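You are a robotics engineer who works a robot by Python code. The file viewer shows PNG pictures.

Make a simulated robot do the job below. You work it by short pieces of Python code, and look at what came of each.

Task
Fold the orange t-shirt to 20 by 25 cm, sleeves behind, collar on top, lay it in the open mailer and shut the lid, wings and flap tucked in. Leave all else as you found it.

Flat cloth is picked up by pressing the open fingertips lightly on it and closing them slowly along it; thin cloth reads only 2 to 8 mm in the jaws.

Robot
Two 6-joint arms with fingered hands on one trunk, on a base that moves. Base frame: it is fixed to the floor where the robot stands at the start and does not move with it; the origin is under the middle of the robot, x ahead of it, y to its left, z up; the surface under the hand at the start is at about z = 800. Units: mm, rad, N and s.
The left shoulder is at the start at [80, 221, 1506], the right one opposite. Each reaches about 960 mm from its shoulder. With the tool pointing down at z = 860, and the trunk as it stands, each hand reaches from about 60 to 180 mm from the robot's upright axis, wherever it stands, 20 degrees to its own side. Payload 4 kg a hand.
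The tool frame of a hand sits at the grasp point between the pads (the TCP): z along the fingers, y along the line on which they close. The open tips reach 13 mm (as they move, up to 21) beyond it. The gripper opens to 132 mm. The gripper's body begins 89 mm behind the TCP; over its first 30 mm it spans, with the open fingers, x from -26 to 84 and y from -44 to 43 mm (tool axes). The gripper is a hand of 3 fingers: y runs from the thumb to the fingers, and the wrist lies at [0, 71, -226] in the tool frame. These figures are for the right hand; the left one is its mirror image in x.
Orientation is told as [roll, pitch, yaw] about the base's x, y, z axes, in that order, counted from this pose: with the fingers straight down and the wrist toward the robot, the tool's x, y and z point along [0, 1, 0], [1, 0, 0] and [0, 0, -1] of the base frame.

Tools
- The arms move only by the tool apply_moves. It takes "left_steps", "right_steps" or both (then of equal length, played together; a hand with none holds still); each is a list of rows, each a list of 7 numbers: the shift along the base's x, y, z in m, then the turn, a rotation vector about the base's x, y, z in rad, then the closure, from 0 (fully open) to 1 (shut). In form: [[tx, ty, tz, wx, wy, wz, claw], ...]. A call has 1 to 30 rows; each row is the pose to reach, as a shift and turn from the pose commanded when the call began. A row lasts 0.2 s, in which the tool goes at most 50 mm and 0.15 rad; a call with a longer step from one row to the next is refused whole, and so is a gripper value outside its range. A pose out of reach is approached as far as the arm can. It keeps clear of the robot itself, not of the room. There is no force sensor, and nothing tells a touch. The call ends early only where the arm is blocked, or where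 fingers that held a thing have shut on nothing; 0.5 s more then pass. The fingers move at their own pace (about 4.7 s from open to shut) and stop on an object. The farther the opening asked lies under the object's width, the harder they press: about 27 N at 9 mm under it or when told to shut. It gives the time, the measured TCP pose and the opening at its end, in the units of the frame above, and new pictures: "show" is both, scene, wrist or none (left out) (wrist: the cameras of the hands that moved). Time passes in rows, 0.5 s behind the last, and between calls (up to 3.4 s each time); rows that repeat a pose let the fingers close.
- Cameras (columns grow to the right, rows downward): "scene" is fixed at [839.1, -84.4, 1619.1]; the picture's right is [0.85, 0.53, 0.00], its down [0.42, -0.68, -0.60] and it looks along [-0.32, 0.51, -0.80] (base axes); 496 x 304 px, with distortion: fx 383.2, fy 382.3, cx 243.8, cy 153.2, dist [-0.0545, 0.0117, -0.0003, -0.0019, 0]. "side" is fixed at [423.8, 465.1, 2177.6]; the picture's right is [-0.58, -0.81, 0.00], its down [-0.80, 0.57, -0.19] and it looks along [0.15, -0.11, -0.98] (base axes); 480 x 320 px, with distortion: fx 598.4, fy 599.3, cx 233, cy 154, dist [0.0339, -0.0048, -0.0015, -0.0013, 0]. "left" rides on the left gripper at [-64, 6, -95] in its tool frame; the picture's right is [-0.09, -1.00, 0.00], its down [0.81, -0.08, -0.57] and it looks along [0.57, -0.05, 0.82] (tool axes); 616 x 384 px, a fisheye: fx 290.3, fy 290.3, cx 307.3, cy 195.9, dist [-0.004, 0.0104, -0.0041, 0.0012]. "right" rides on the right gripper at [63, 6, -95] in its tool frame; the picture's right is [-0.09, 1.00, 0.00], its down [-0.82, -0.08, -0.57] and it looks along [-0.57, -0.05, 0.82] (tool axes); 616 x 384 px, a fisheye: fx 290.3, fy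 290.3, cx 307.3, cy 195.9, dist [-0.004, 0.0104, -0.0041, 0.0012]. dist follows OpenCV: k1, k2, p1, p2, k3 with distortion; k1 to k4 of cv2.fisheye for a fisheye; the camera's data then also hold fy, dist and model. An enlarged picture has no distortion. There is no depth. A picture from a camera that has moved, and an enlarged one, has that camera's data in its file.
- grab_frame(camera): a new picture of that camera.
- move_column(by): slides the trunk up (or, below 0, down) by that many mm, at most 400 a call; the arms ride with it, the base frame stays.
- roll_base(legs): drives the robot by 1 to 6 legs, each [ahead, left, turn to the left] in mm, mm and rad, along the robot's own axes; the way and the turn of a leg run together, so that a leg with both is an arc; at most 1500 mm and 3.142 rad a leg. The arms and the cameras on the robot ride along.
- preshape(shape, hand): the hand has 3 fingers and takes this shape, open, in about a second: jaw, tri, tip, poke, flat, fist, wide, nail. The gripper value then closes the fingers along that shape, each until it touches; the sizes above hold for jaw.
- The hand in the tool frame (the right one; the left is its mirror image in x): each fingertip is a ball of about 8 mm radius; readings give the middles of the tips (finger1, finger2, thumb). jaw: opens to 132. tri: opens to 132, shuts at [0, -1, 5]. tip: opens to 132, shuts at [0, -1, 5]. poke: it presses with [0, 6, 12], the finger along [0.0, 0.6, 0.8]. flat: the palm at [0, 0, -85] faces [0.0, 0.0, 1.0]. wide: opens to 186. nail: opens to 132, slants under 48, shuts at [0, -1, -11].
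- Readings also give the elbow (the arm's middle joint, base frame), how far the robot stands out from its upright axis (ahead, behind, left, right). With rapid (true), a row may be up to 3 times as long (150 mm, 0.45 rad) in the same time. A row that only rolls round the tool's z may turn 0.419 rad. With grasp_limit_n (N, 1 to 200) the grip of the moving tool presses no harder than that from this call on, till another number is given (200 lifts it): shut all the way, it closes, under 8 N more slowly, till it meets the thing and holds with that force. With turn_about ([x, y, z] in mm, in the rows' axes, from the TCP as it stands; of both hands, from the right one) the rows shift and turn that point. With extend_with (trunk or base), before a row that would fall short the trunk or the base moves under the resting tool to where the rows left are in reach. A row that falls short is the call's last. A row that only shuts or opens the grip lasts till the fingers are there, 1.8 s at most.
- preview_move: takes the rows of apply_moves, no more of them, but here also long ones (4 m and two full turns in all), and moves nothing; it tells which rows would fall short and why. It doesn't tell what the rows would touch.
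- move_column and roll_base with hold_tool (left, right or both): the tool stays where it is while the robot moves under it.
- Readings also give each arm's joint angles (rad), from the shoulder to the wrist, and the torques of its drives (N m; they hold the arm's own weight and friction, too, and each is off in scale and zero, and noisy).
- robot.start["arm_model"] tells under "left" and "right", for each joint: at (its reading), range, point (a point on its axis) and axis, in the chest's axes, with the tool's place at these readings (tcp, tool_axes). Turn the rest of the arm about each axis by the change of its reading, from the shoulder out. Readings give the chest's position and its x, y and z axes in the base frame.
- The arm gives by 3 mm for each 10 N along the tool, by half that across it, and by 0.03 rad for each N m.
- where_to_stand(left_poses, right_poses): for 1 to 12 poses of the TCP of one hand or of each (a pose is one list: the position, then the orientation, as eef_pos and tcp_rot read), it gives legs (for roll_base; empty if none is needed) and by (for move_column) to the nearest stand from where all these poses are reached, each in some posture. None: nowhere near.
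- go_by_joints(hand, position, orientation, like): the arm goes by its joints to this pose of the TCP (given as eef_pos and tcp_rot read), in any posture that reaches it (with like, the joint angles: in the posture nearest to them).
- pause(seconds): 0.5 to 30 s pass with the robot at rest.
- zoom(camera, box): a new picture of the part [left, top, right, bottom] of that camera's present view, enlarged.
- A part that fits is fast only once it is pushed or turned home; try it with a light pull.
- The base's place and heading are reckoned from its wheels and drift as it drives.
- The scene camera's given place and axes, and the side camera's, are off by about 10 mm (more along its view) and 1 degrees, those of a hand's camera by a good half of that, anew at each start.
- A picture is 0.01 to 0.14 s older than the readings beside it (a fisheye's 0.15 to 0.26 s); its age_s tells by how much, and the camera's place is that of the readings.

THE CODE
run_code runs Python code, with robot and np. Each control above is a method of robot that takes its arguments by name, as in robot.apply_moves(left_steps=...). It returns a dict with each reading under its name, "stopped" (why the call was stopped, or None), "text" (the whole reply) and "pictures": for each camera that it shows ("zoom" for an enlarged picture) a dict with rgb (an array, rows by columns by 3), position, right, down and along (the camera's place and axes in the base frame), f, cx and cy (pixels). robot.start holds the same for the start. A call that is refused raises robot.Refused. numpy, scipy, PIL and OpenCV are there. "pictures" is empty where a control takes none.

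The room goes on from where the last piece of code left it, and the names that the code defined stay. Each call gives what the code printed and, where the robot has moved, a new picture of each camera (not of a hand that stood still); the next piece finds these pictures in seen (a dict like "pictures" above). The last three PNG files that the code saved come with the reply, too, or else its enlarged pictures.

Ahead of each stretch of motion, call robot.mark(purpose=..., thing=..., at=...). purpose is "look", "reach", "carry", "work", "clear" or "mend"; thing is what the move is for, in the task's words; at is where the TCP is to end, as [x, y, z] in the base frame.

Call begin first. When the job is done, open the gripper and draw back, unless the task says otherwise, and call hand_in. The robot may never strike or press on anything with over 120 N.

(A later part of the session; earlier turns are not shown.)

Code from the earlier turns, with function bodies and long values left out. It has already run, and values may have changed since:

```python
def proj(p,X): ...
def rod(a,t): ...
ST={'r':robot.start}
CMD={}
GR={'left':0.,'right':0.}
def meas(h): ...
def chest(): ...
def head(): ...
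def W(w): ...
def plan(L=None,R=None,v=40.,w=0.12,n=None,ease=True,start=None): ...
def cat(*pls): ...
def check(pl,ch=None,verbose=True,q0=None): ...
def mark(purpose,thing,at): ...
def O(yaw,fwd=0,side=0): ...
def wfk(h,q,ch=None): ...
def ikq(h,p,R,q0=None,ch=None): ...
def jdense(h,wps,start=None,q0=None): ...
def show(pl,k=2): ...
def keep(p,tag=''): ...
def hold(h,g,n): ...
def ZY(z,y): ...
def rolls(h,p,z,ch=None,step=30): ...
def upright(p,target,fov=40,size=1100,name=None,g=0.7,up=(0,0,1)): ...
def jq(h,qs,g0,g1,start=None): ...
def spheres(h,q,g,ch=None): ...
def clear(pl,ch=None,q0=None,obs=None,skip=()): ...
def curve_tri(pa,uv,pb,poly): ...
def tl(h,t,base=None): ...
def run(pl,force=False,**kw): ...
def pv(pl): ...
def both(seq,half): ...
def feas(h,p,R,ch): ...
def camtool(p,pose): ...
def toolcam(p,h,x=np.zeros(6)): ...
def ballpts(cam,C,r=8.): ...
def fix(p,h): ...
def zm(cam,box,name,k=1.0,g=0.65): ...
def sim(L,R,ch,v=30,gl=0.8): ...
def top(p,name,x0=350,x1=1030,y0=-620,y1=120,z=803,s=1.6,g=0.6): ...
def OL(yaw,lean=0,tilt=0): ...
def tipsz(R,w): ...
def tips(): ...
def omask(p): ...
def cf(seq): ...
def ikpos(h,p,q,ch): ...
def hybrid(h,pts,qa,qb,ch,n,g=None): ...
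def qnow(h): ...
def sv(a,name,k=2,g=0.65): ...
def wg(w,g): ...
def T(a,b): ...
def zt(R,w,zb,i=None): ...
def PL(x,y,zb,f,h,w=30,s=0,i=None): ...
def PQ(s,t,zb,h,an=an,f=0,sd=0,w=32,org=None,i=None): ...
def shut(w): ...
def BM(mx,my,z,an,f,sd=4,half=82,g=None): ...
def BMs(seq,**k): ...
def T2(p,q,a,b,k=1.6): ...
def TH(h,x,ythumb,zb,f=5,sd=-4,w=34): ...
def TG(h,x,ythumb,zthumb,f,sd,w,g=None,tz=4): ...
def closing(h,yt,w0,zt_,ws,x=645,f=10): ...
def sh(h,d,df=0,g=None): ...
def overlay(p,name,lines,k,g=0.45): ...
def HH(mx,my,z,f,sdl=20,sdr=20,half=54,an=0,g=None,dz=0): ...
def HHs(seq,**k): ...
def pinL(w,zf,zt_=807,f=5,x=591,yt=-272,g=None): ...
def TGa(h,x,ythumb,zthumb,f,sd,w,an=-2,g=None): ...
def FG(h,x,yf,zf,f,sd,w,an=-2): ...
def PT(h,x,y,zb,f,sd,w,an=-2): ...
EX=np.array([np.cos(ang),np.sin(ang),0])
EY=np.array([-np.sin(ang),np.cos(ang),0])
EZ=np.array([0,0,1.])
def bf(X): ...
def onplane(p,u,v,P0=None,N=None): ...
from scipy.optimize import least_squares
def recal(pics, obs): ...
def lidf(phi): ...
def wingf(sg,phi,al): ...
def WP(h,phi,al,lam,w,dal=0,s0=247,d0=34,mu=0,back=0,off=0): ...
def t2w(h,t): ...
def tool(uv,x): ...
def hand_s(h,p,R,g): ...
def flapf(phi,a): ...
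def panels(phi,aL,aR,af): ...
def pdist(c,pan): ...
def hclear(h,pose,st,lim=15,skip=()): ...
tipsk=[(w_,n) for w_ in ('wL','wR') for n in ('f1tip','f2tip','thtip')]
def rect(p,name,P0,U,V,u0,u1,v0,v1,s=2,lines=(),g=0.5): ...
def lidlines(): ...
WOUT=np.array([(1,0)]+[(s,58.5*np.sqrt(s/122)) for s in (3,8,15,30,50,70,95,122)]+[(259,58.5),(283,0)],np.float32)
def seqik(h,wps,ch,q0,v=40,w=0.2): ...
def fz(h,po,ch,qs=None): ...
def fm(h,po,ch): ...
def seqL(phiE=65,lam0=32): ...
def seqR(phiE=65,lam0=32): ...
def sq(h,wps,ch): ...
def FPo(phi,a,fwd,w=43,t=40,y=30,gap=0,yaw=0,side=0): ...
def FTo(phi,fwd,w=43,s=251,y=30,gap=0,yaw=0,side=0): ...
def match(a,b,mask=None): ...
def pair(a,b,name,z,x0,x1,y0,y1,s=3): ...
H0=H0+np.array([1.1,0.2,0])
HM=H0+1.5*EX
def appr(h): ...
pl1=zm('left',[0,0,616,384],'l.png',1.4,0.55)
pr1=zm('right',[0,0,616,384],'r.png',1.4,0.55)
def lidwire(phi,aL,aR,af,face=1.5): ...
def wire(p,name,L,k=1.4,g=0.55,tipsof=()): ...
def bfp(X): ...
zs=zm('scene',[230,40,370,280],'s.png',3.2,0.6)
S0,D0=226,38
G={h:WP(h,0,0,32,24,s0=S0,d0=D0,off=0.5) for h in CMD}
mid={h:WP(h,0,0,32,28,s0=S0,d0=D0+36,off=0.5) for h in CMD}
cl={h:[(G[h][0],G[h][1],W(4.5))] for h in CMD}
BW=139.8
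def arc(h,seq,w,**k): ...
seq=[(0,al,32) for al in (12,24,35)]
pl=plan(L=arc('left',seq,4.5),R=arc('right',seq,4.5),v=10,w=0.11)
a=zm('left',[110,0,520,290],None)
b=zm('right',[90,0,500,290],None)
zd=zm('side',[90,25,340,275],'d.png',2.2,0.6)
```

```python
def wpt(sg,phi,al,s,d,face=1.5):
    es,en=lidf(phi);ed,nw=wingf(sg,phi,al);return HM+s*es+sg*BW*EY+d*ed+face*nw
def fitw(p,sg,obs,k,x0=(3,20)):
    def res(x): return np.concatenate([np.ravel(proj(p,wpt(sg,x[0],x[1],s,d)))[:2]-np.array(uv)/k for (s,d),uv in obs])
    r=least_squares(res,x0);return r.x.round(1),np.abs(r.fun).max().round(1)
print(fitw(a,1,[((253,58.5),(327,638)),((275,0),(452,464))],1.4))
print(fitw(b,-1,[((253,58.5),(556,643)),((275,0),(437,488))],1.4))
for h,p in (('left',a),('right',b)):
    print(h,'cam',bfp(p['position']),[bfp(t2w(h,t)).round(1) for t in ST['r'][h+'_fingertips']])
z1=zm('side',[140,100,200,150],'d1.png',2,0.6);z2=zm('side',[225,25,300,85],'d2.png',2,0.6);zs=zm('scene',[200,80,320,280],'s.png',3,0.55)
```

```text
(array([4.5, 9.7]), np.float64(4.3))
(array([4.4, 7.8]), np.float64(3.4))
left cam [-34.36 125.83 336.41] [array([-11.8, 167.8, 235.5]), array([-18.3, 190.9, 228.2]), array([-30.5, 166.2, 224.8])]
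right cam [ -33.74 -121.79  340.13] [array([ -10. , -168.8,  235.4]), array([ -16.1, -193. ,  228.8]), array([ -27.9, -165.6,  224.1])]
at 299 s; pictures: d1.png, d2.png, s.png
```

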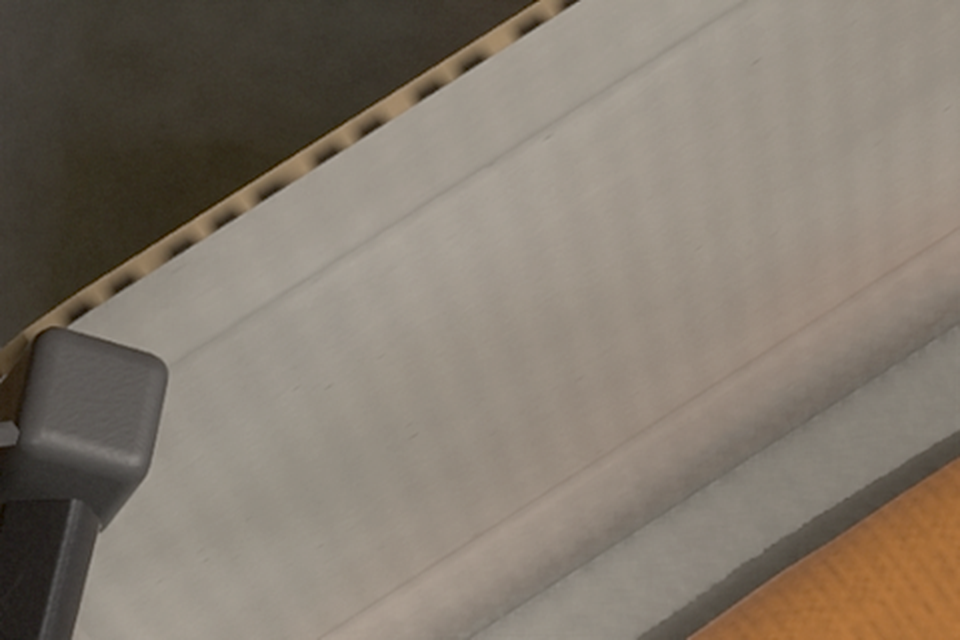

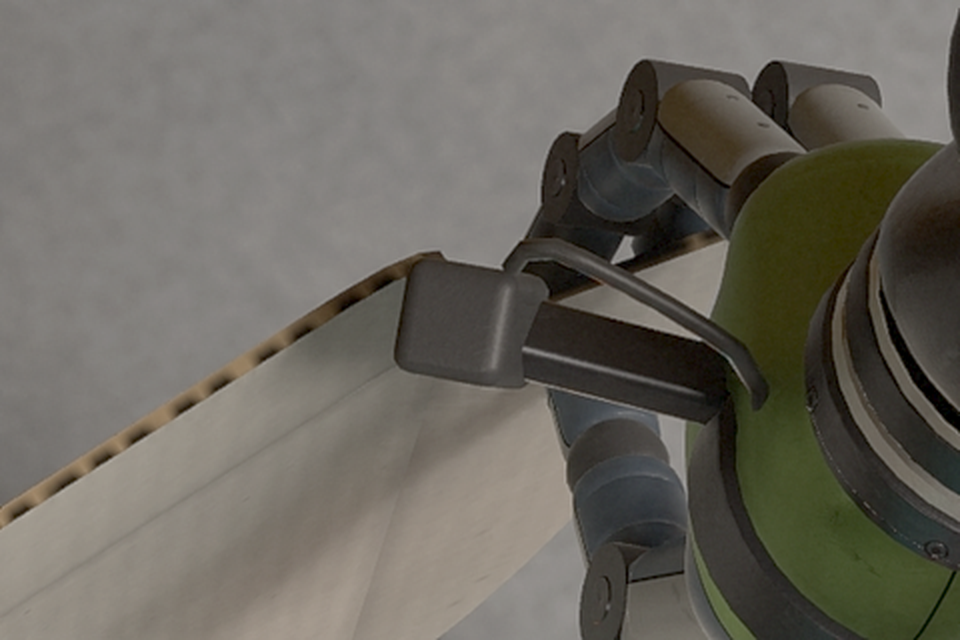

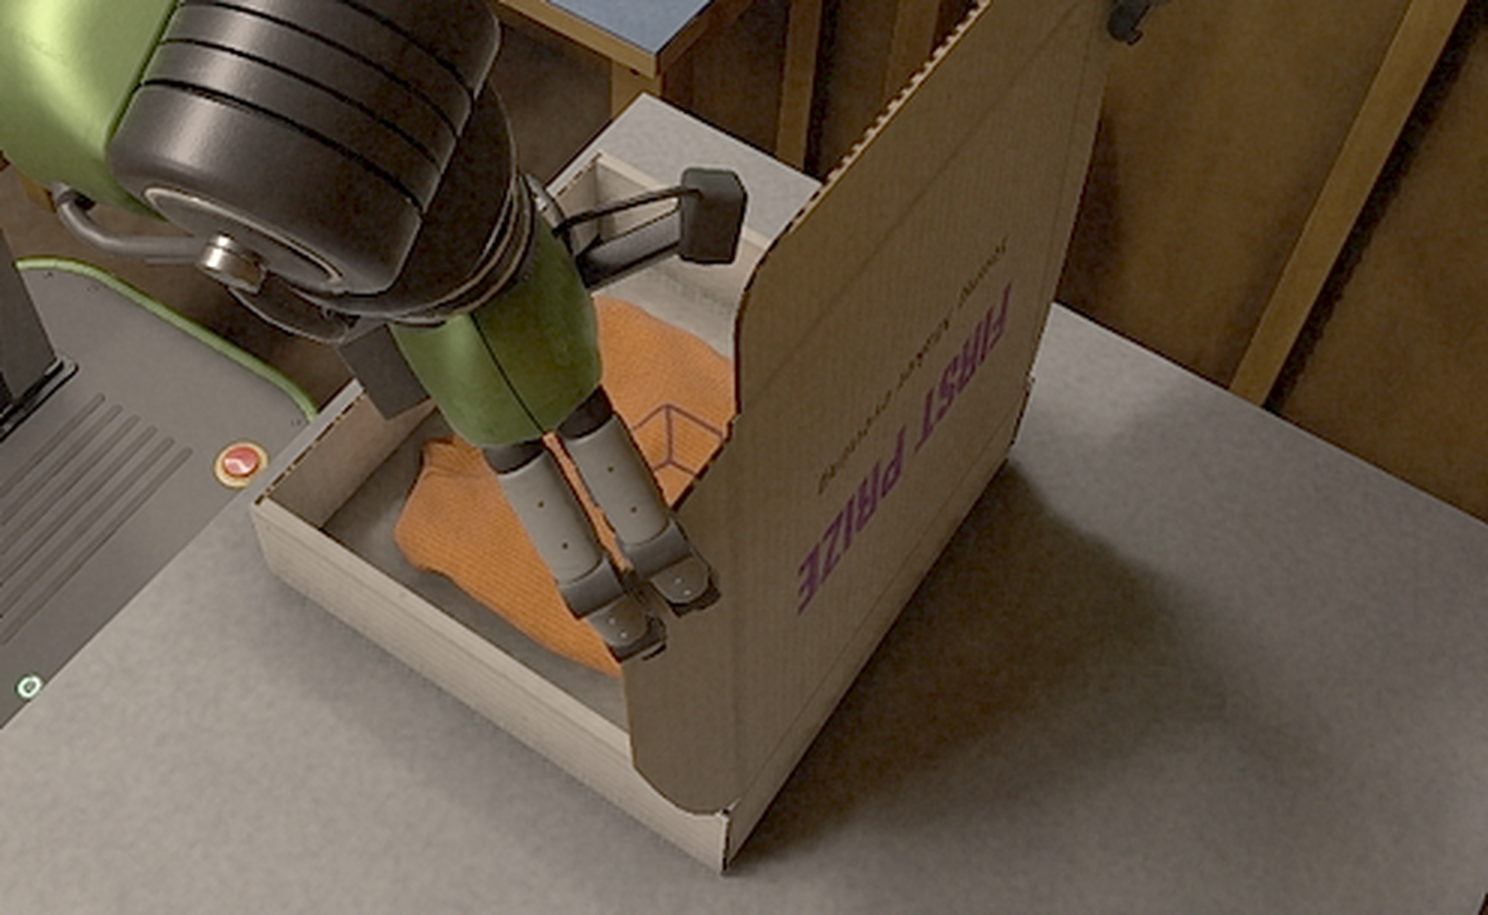

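```python
def WF(h,phi,al,lag,lam=32,w=12.5,s=228.5,d=50,mu=0,pre=1.5):
    sg=1 if h=='left' else -1
    _,R,g=WP(h,phi,al,lam,w,dal=lag,mu=mu);es,en=lidf(phi);ed,nw=wingf(sg,phi,al)
    T=[R@np.array([x,w/2+8,4.5]) for x in (12,-12)];t=max(T,key=lambda v:v@ed)
    f=HM+s*es+sg*BW*EY+d*ed-(9.5-pre)*nw
    return (f-t,R,g)
def tipinfo(h,po,phi,al):
    sg=1 if h=='left' else -1;es,en=lidf(phi);ed,nw=wingf(sg,phi,al);w=132*(1-po[2]);o=HM+sg*BW*EY
    return [tuple(float(round((po[0]+po[1]@np.array(t)-o)@v,1)) for v in (es,ed,nw)) for t in ([12,w/2+8,4.5],[-12,w/2+8,4.5],[0,-w/2-8.5,4])]
for phi,al,lag,mu in [(4.5,10,26,0),(4,20,24,2),(3.5,35,25,4),(3,55,26,4),(3,70,24,3),(3,85,16,0),(3,103,2,0)]:
    po=WF('left',phi,al,lag,mu=mu);print(al,po[0].round(1),tipinfo('left',po,phi,al),hclear('left',po,(phi,al,al,0),skip=tipsk),fm('left',po,chest()),fm('right',WF('right',phi,al,lag,mu=mu),chest()))
print(hclear('left',(*meas('left'),W(8)),(4.5,10,10,0),skip=tipsk))
```

```text
10 [ 701.1  513.1 1096.1] [(228.5, 50.0, -8.0), (236.8, 29.8, -17.9), (221.4, 24.6, 9.0)] {'wL': (-4.1, 'f2d'), 'flap': (-2.7, 'cam')} 0.234 0.254
20 [ 696.2  512.3 1097.8] [(228.5, 50.0, -8.0), (238.6, 30.1, -16.9), (224.6, 25.2, 10.8)] {'wL': (-2.3, 'f2d'), 'flap': (2.9, 'cam')} 0.254 0.294
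35 [ 689.3  509.  1100.6] [(228.5, 50.0, -8.0), (240.6, 31.2, -16.8), (229.9, 26.1, 12.3)] {'wL': (-1.1, 'f2d')} 0.334 0.384
55 [ 681.4  501.2 1103.1] [(228.5, 50.0, -8.0), (241.3, 31.7, -16.9), (235.0, 28.2, 13.6)] {'wL': (0.2, 'f2d')} 0.484 0.554
70 [ 675.9  492.8 1104. ] [(228.5, 50.0, -8.0), (241.1, 31.4, -16.3), (237.4, 30.4, 14.9)] {'wL': (1.1, 'f2d')} 0.604 0.674
85 [ 672.2  481.8 1103.9] [(228.5, 50.0, -8.0), (241.0, 30.3, -13.6), (237.7, 34.0, 17.4)] {'wL': (1.9, 'f2d')} 0.694 0.764
103 [ 671.   466.9 1104.3] [(228.5, 50.0, -8.0), (240.9, 29.5, -8.7), (238.5, 41.0, 20.4)] {'wL': (3.2, 'f2d')} 0.744 0.824
{'wL': (-6.1, 'f2d'), 'flap': (-8.3, 'cam')}
at 299 s; pictures: none, as the robot has not moved
```

```python
seq=[(4,18,25,4),(3.5,35,28,7),(3,55,29,6)]
Lw=[WF('left',ph,al,lag,mu=mu) for ph,al,lag,mu in seq];Rw=[WF('right',ph,al,lag,mu=mu) for ph,al,lag,mu in seq]
pl=plan(L=Lw,R=Rw,v=10,w=0.11)
for h in pl: pl[h]=[(p,R,W(12.5)) for p,R,g in pl[h]]
for (ph,al,lag,mu),po in zip(seq,Lw): print(al,tipinfo('left',po,ph,al),hclear('left',po,(ph,al,al,0),skip=tipsk))
mark('work','the lid\'s wings',pl['left'][-1][0]);check(pl)
run(pl,grasp_limit_n=200);tips()
a=zm('left',[110,0,520,380],None);b=zm('right',[90,0,500,380],None)
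wire(a,'l.png',lidwire(3,55,55,0),1.4,tipsof=['left']);wire(b,'r.png',lidwire(3,55,55,0),1.4,tipsof=['right'])
zd=zm('side',[90,25,340,275],'d.png',2.2,0.6)
```

```text
18 [(228.5, 50.0, -8.0), (239.0, 30.4, -17.1), (225.3, 24.9, 10.6)] {'wL': (-2.3, 'f2d'), 'flap': (4.5, 'cam')}
35 [(228.5, 50.0, -8.0), (241.2, 32.0, -17.6), (232.1, 25.9, 11.8)] {'wL': (-0.8, 'f2d')}
55 [(228.5, 50.0, -8.0), (241.4, 32.3, -17.8), (236.5, 28.0, 12.9)] {'wL': (0.4, 'f2d')}
left 10 rows bad [] min margin 0.20 (0, 4) max dq 0.09 q [0.1, 0.61, 1.28, 0.86, -1.51, 1.21]
right 10 rows bad [] min margin 0.22 (0, 4) max dq 0.09 q [0.02, 0.56, 1.37, 0.8, -1.44, 1.33]
t 302.1 stopped None base [-97.0, 320.7, 0.006] chest [-89.5, 318.7, 1499.6]
  left [679.7, 504.1, 1105.3] [-35.41   1.89  80.9 ] w 13.2 q [0.1, 0.6, 0.0, 1.31, 0.86, -1.53, 1.22] cmd [ 681.68  501.86 1103.89]
  right [672.9, 179.5, 1105.3] [ 35.29   1.78 -83.71] w 14.9 q [0.02, 0.55, 0.0, 1.4, 0.8, -1.46, 1.34] cmd [ 674.13  181.3  1103.89]
left [[-12.0, 8.4, 3.4], [12.6, 21.6, 6.4], [-0.3, -14.1, 4.1]] bottoms [1101.2  1084.08 1094.6 ] tau [-2.39, 20.89, 1.42, 7.19, 1.96, 0.23, 0.01]
right [[12.1, 10.6, 4.0], [-11.9, 26.5, 6.9], [0.0, -12.2, 2.8]] bottoms [1100.7  1083.98 1095.39] tau [-3.07, 19.37, 1.01, 8.65, 1.79, 0.2, 0.28]
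at 302 s; pictures: scene, right, left, side, l.png, r.png, d.png
```

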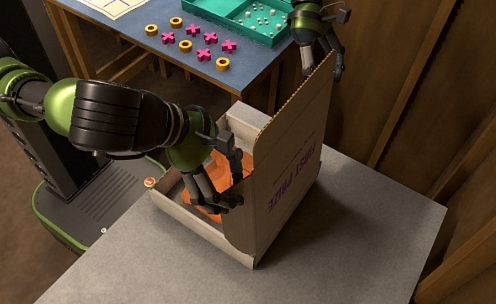

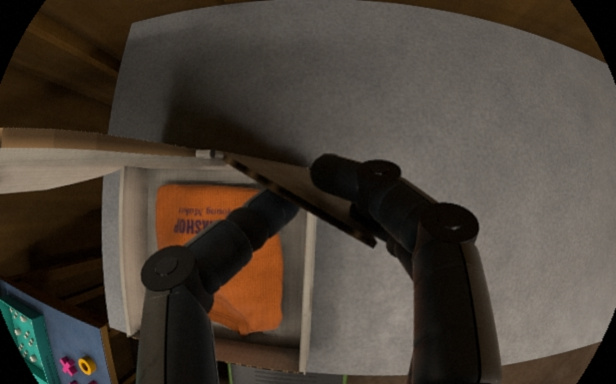

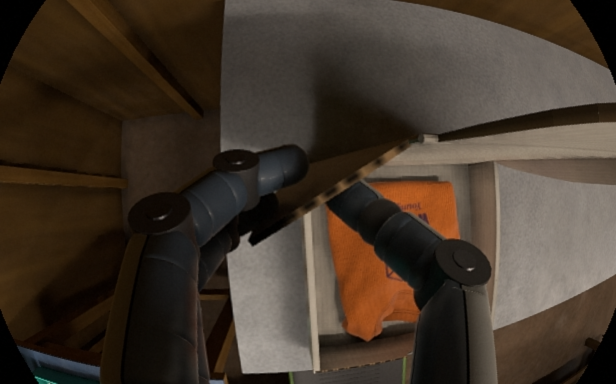

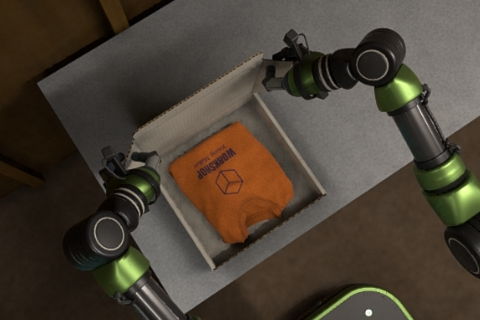

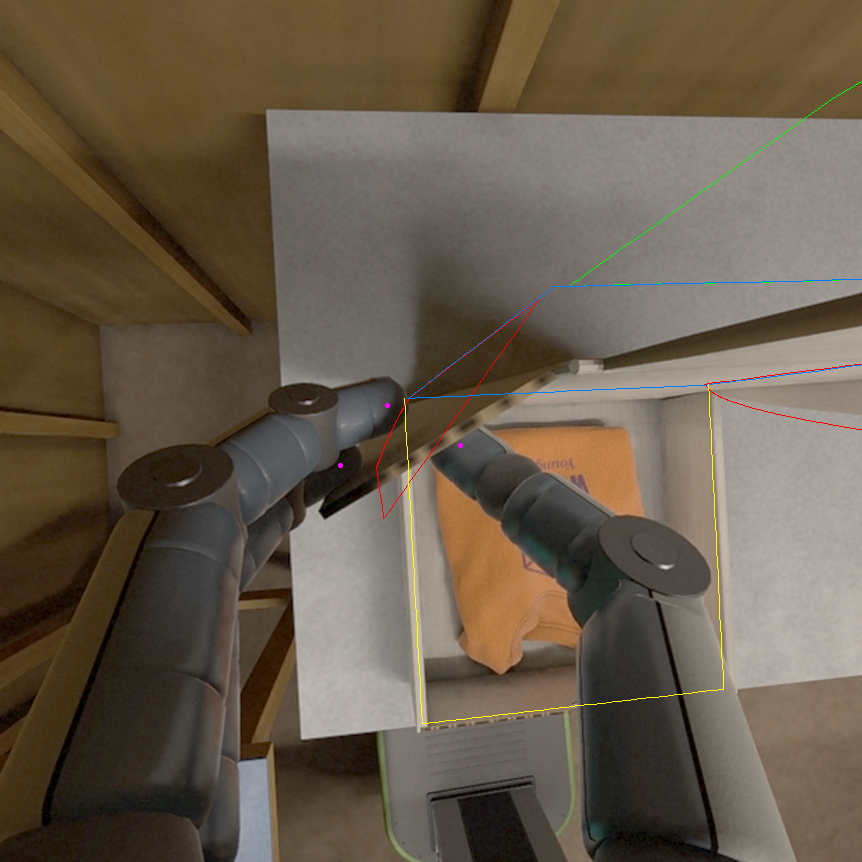

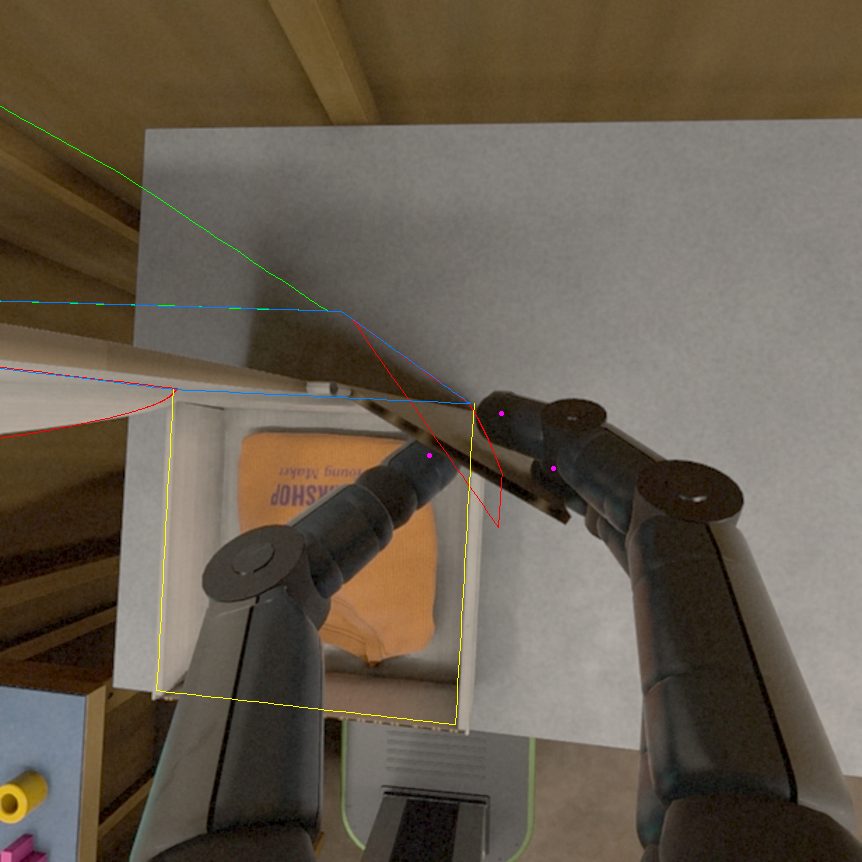

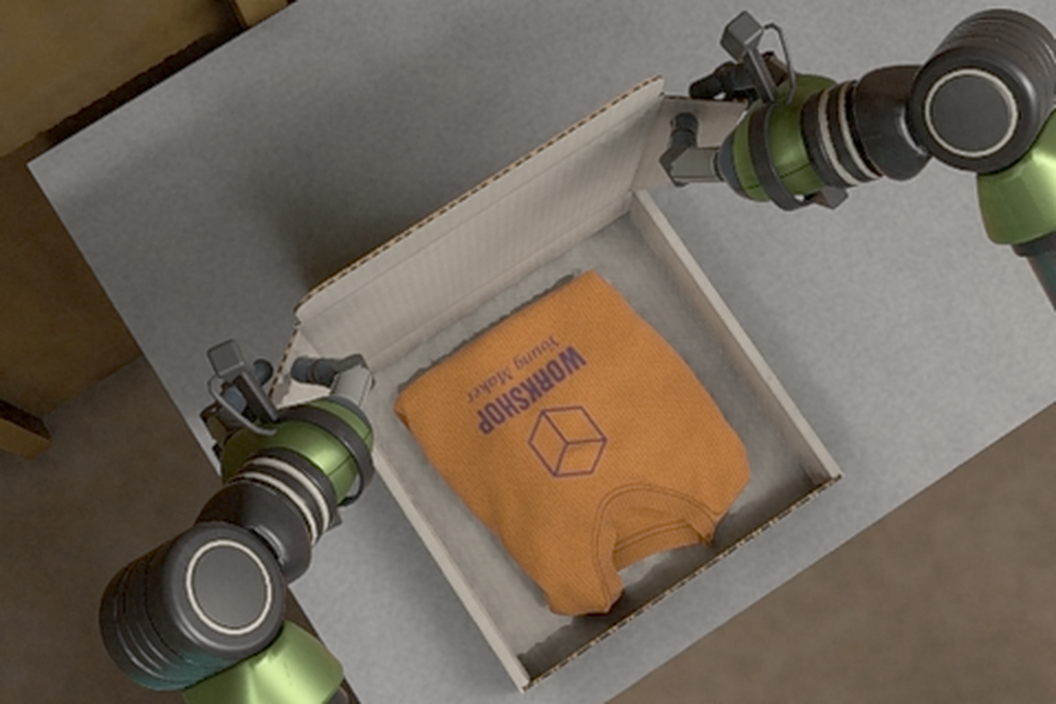

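```python
a2=zm('left',[200,90,500,380],None);b2=zm('right',[110,90,410,380],None)
wire(a2,'l.png',lidwire(6,29,29,0),1.8,0.5,tipsof=['left']);wire(b2,'r.png',lidwire(6,29,29,0),1.8,0.42,tipsof=['right'])
for h in CMD: print(h,[bfp(t2w(h,t)).round(1) for t in ST['r'][h+'_fingertips']])
print(fitw(a,1,[((253,58.5),(326,518)),((275,0),(562,374))],1.4))
print(fitw(b,-1,[((253,58.5),(564,523)),((275,0),(356,402))],1.4))
zs=zm('scene',[200,140,300,280],'s.png',3,0.55)
```

```text
left [array([-30.7, 169.4, 242.7]), array([-47.2, 184.4, 225.6]), array([-42.9, 148.1, 236.1])]
right [array([ -29.2, -171.1,  242.2]), array([ -44.9, -188.8,  225.5]), array([ -42.7, -149.8,  236.9])]
(array([ 6.1, 34.9]), np.float64(16.1))
(array([ 6.6, 30.5]), np.float64(2.3))
at 302 s; pictures: l.png, r.png, s.png
```

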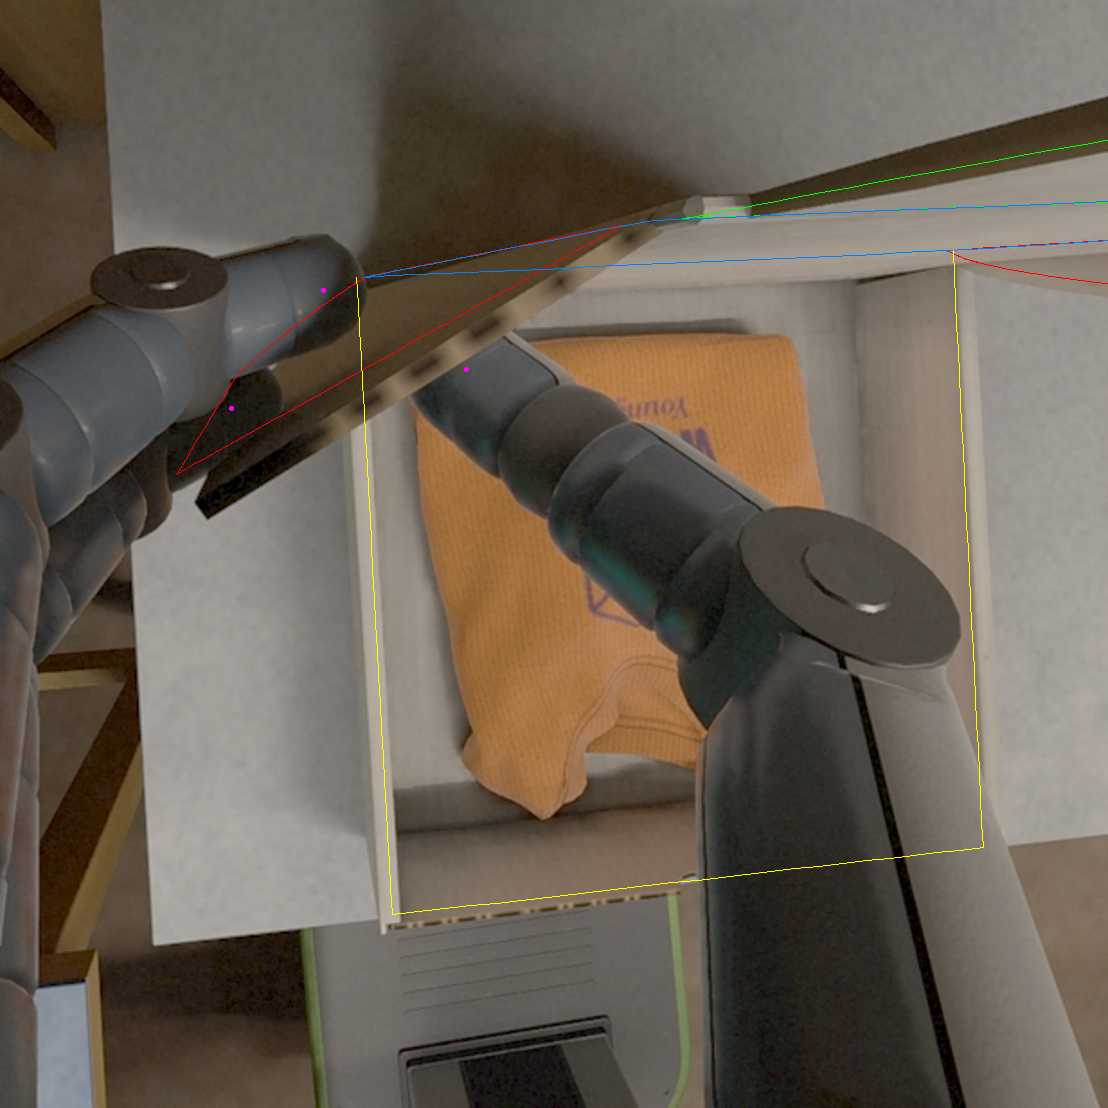

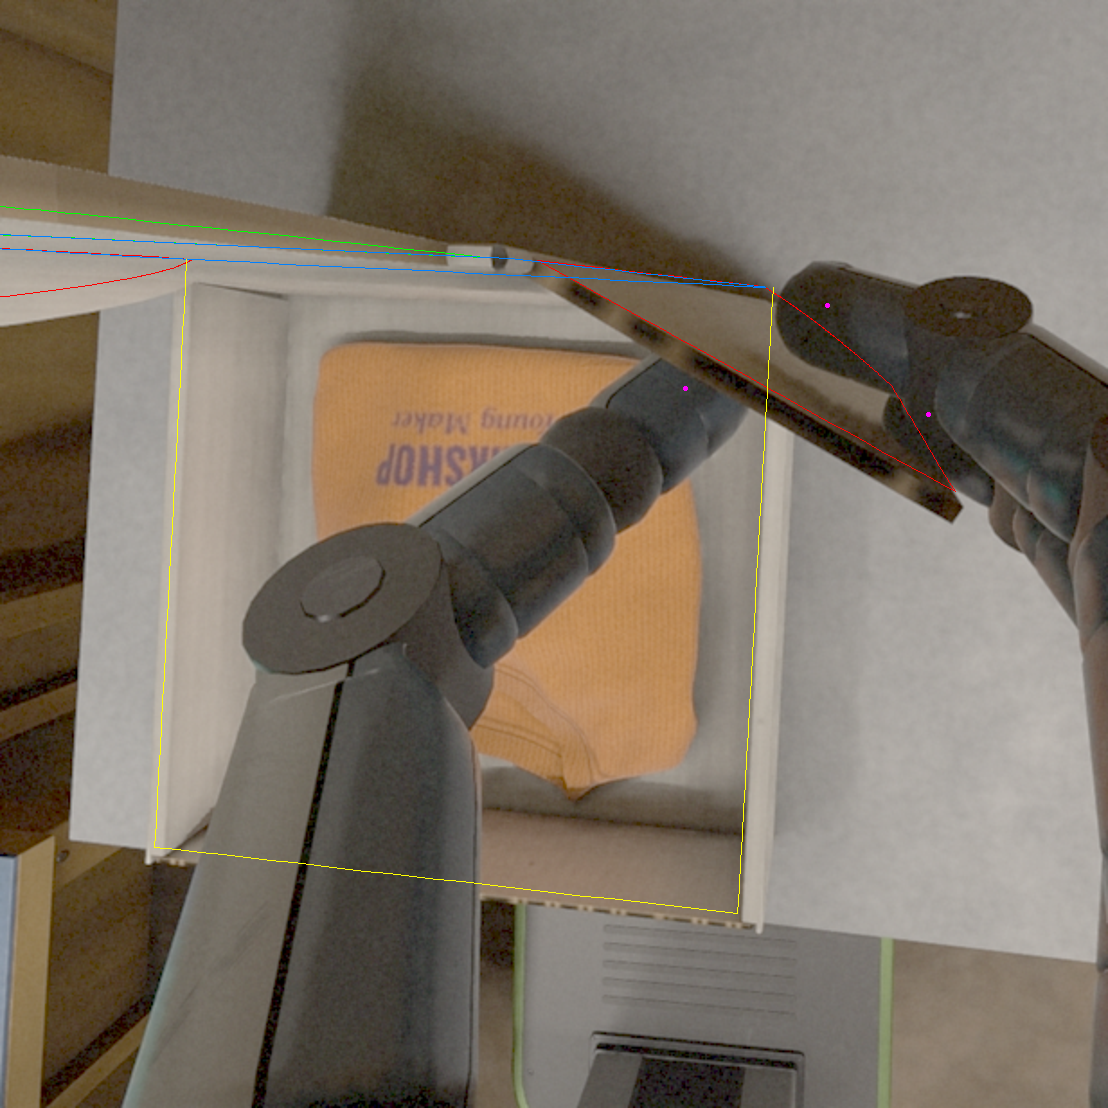

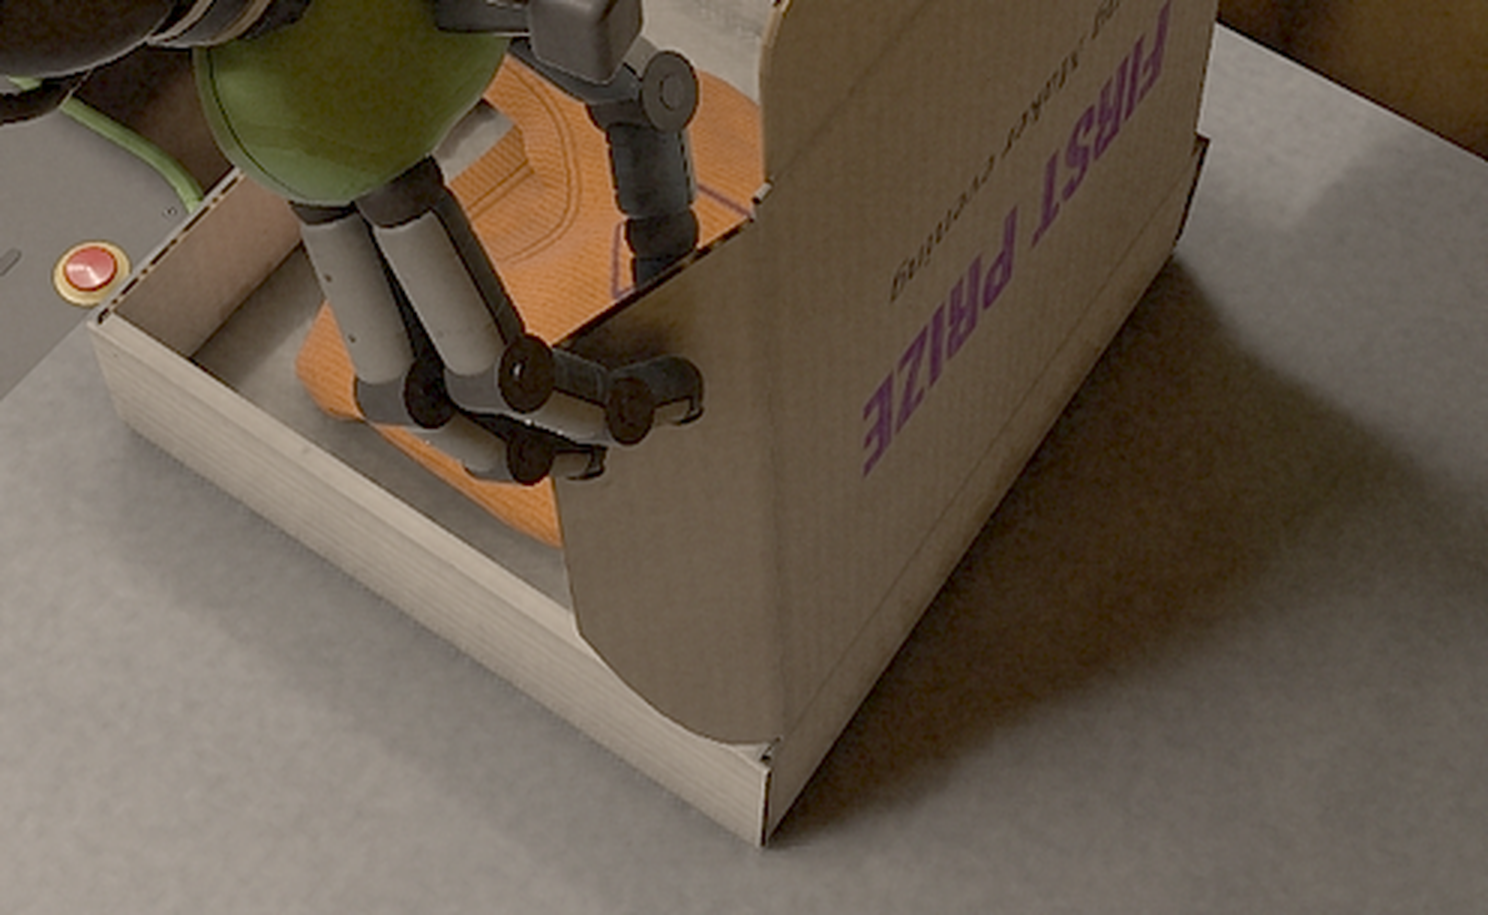

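```python
H0=H0-5*EX;HM=H0+1.5*EX;BW=138.8
print(fitw(a2,1,[((253,58.5),(207,518)),((275,0),(660,226))],1.8),fitw(b2,-1,[((253,58.5),(952,521)),((275,0),(530,276))],1.8))
def swing(h,po,phi,deg):
    sg=1 if h=='left' else -1;es,en=lidf(phi);Rr=rod(es,sg*np.radians(deg));c=HM+sg*BW*EY
    return (c+Rr@(po[0]-c),Rr@po[1],po[2])
cur={h:(*CMD[h],GR[h]) for h in CMD}
Ls=[swing('left',cur['left'],5,d) for d in (12,24,36)];Rs=[swing('right',cur['right'],5,d) for d in (12,24,36)]
for d,po in zip((12,24,36),Ls): print(d,po[0].round(1),tipinfo('left',po,5,34+d),hclear('left',po,(5,34+d,34+d,0),skip=tipsk))
pl=plan(L=Ls,R=Rs,v=10,w=0.11);check(pl);clear(pl,skip=('tip','fing','cam','palm'))
```

```text
(array([ 5.1, 34.7]), np.float64(14.8)) (array([ 5.4, 29.8]), np.float64(4.7))
12 [ 677.5  497.9 1103.5] [(229.2, 43.1, -0.9), (241.3, 29.8, -16.8), (237.0, 14.9, 10.5)] {'lid': (8.5, 'thtip'), 'wL': (-8.7, 'f2d')}
24 [ 674.2  493.2 1103.3] [(229.2, 43.1, -0.9), (241.3, 29.8, -16.8), (237.0, 14.9, 10.5)] {'lid': (8.5, 'thtip'), 'wL': (-8.7, 'f2d')}
36 [ 672.   487.9 1103.1] [(229.2, 43.1, -0.9), (241.3, 29.8, -16.8), (237.0, 14.9, 10.5)] {'lid': (7.9, 'thtip'), 'wL': (-8.7, 'f2d'), 'flap': (14.6, 'thd')}
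left 8 rows bad [] min margin 0.52 (0, 4) max dq 0.12 q [-0.06, 0.47, 1.5, 0.44, -1.11, 1.88]
right 8 rows bad [] min margin 0.59 (0, 4) max dq 0.12 q [-0.16, 0.46, 1.52, 0.3, -1.06, 2.03]
clear {('left', 'lid'): (80, 0, 'flange'), ('right', 'lid'): (89, 0, 'flange')} arms (160, 7, 'palm', 'palm')
at 302 s; pictures: none, as the robot has not moved
```

```python
mark('work','the lid\'s wings',pl['left'][-1][0])
run(pl);tips()
a=zm('left',[110,0,520,380],None);b=zm('right',[90,0,500,380],None)
wire(a,'l.png',lidwire(5,70,70,0),1.6,0.5,tipsof=['left']);wire(b,'r.png',lidwire(5,70,70,0),1.6,0.42,tipsof=['right'])
zd=zm('side',[90,25,340,275],'d.png',2.2,0.6)
for h in CMD: print(h,[bfp(t2w(h,t)).round(1) for t in ST['r'][h+'_fingertips']])
```

```text
t 304.7 stopped None base [-97.0, 320.7, 0.006] chest [-90.4, 318.7, 1499.6]
  left [670.0, 488.3, 1104.1] [-34.89   5.1  116.71] w 11.9 q [-0.07, 0.46, 0.0, 1.52, 0.44, -1.12, 1.88] cmd [ 672.01  487.88 1103.07]
  right [663.6, 194.7, 1104.8] [  34.89    4.87 -119.29] w 15.5 q [-0.15, 0.45, 0.0, 1.54, 0.31, -1.08, 2.02] cmd [ 665.13  195.72 1103.07]
left [[-12.0, 8.4, 3.4], [12.0, 16.4, 5.9], [-0.3, -14.1, 4.1]] bottoms [1099.41 1082.98 1094.17] tau [-1.15, 17.56, 1.47, 7.21, 0.49, 0.73, 0.11]
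right [[12.5, 9.4, 2.6], [-12.3, 24.4, 6.0], [-0.2, -13.4, 3.8]] bottoms [1101.   1082.81 1094.72] tau [-1.56, 18.74, 0.76, 8.36, 0.5, 0.77, 0.12]
left [array([-41.6, 159.7, 240.9]), array([-60.8, 156.9, 224.5]), array([-38.8, 135.1, 235.7])]
right [array([ -41.6, -161.3,  242.5]), array([ -64.1, -164.6,  224.3]), array([ -39.2, -136.1,  236.2])]
at 305 s; pictures: scene, right, left, side, l.png, r.png, d.png
```

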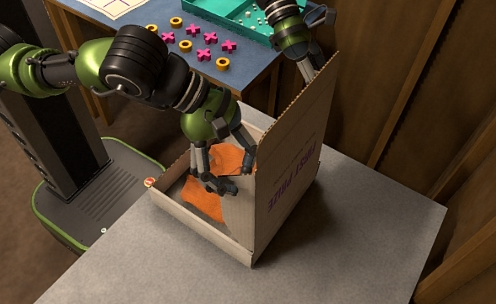

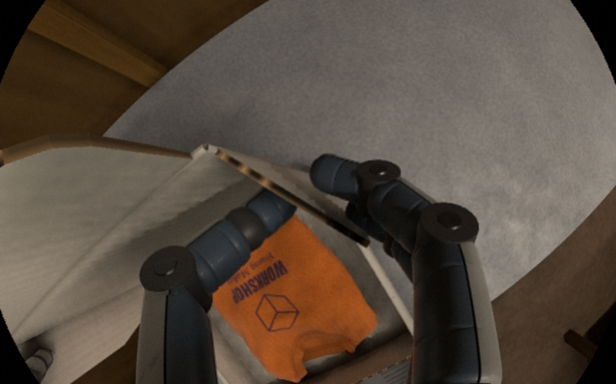

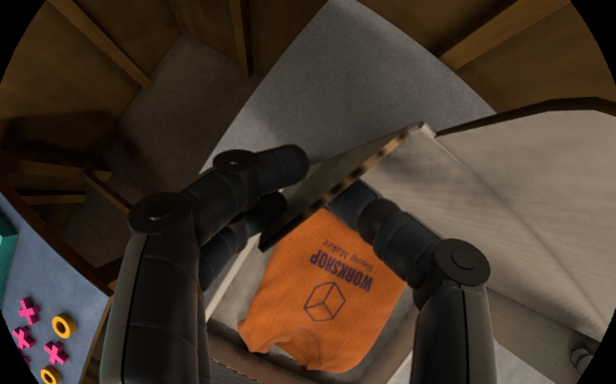

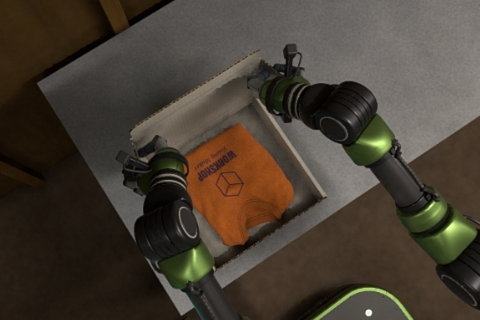

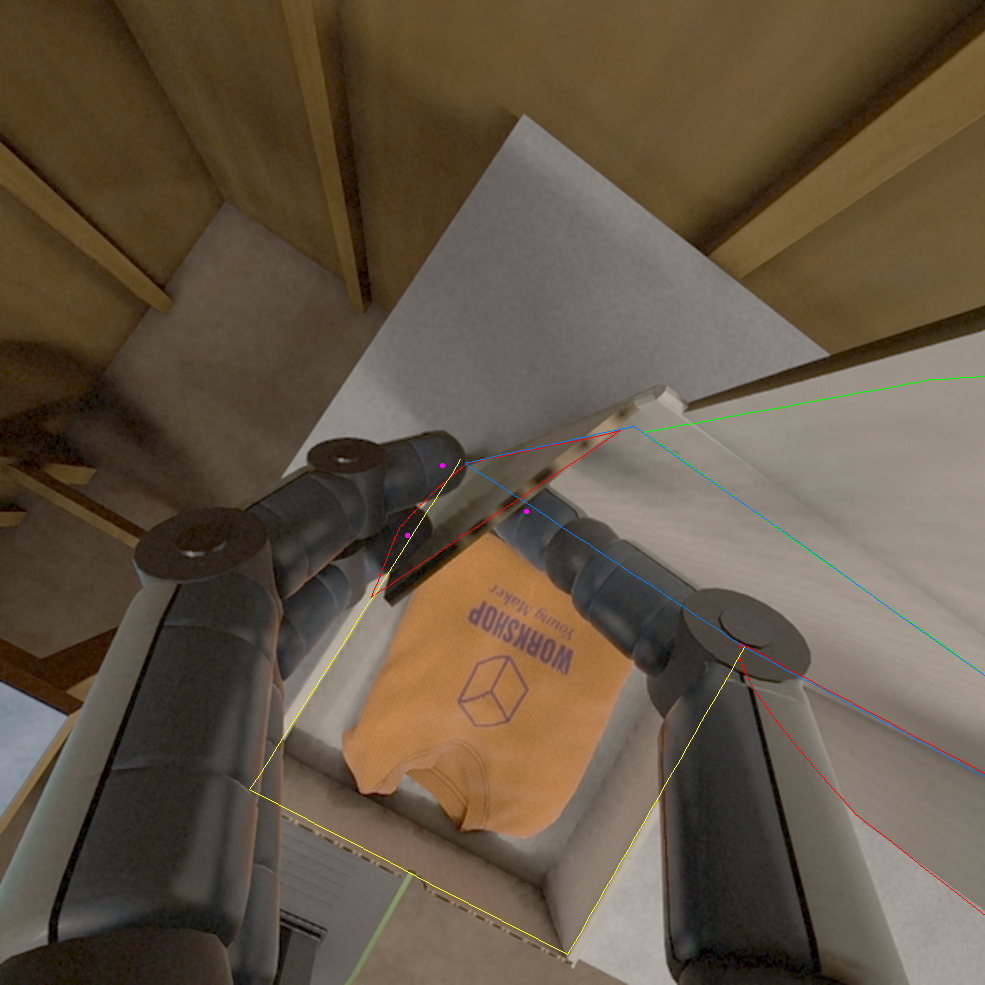

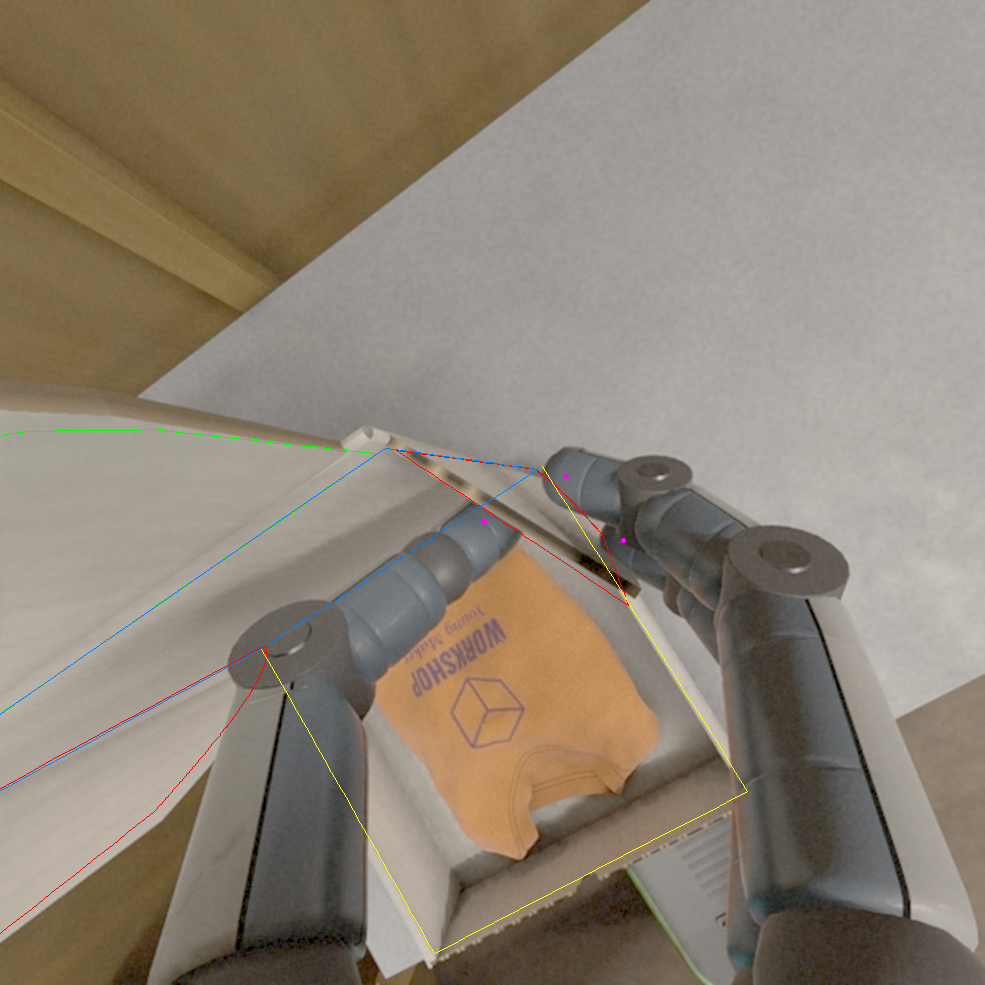

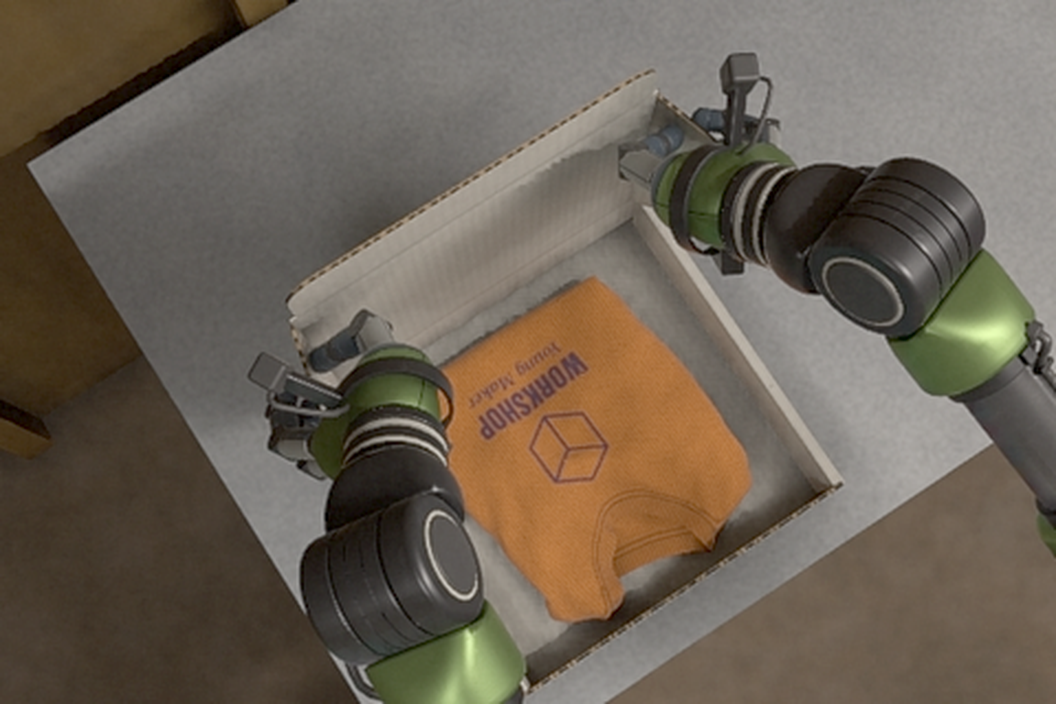

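```python
def fitbox(obs,x0=None,free=(0,1,2),verbose=True):
    # obs: (pic,k,(u,v),box coords)
    def res(x):
        Rz=rod([0,0,1],np.radians(x[2]));r=[]
        for p,k,uv,B in obs:
            X=H0+x[0]*EX+x[1]*EY+Rz@(B[0]*EX+B[1]*EY+B[2]*EZ)
            d=(X-np.array(p['position']))@np.array(p['along'])
            r+=list((np.ravel(proj(p,X))[:2]-((np.array(uv)+0.5)/k-0.5))*d/p['f'])
        return np.array(r)
    s=least_squares(res,np.zeros(3))
    if verbose: print('box shift',s.x.round(2),'res',s.fun.round(1))
    return s.x
a3=zm('left',[200,200,460,384],'l.png',1.6,0.5);b3=zm('right',[170,200,430,384],'r.png',1.6,0.42)
wire(a3,'l.png',lidwire(3,74,66,0),1.8,0.5);wire(b3,'r.png',lidwire(3,74,66,0),1.8,0.42)
print(fitw(a,1,[((253,58.5),(393,606)),((275,0),(643,405))],1.6),fitw(b,-1,[((253,58.5),(635,597)),((275,0),(388,445))],1.6))
zs=zm('scene',[200,140,300,280],'s.png',3,0.55)
```

```text
(array([ 4. , 75.6]), np.float64(4.5)) (array([ 4.7, 67.8]), np.float64(3.1))
at 305 s; pictures: l.png, r.png, s.png
```

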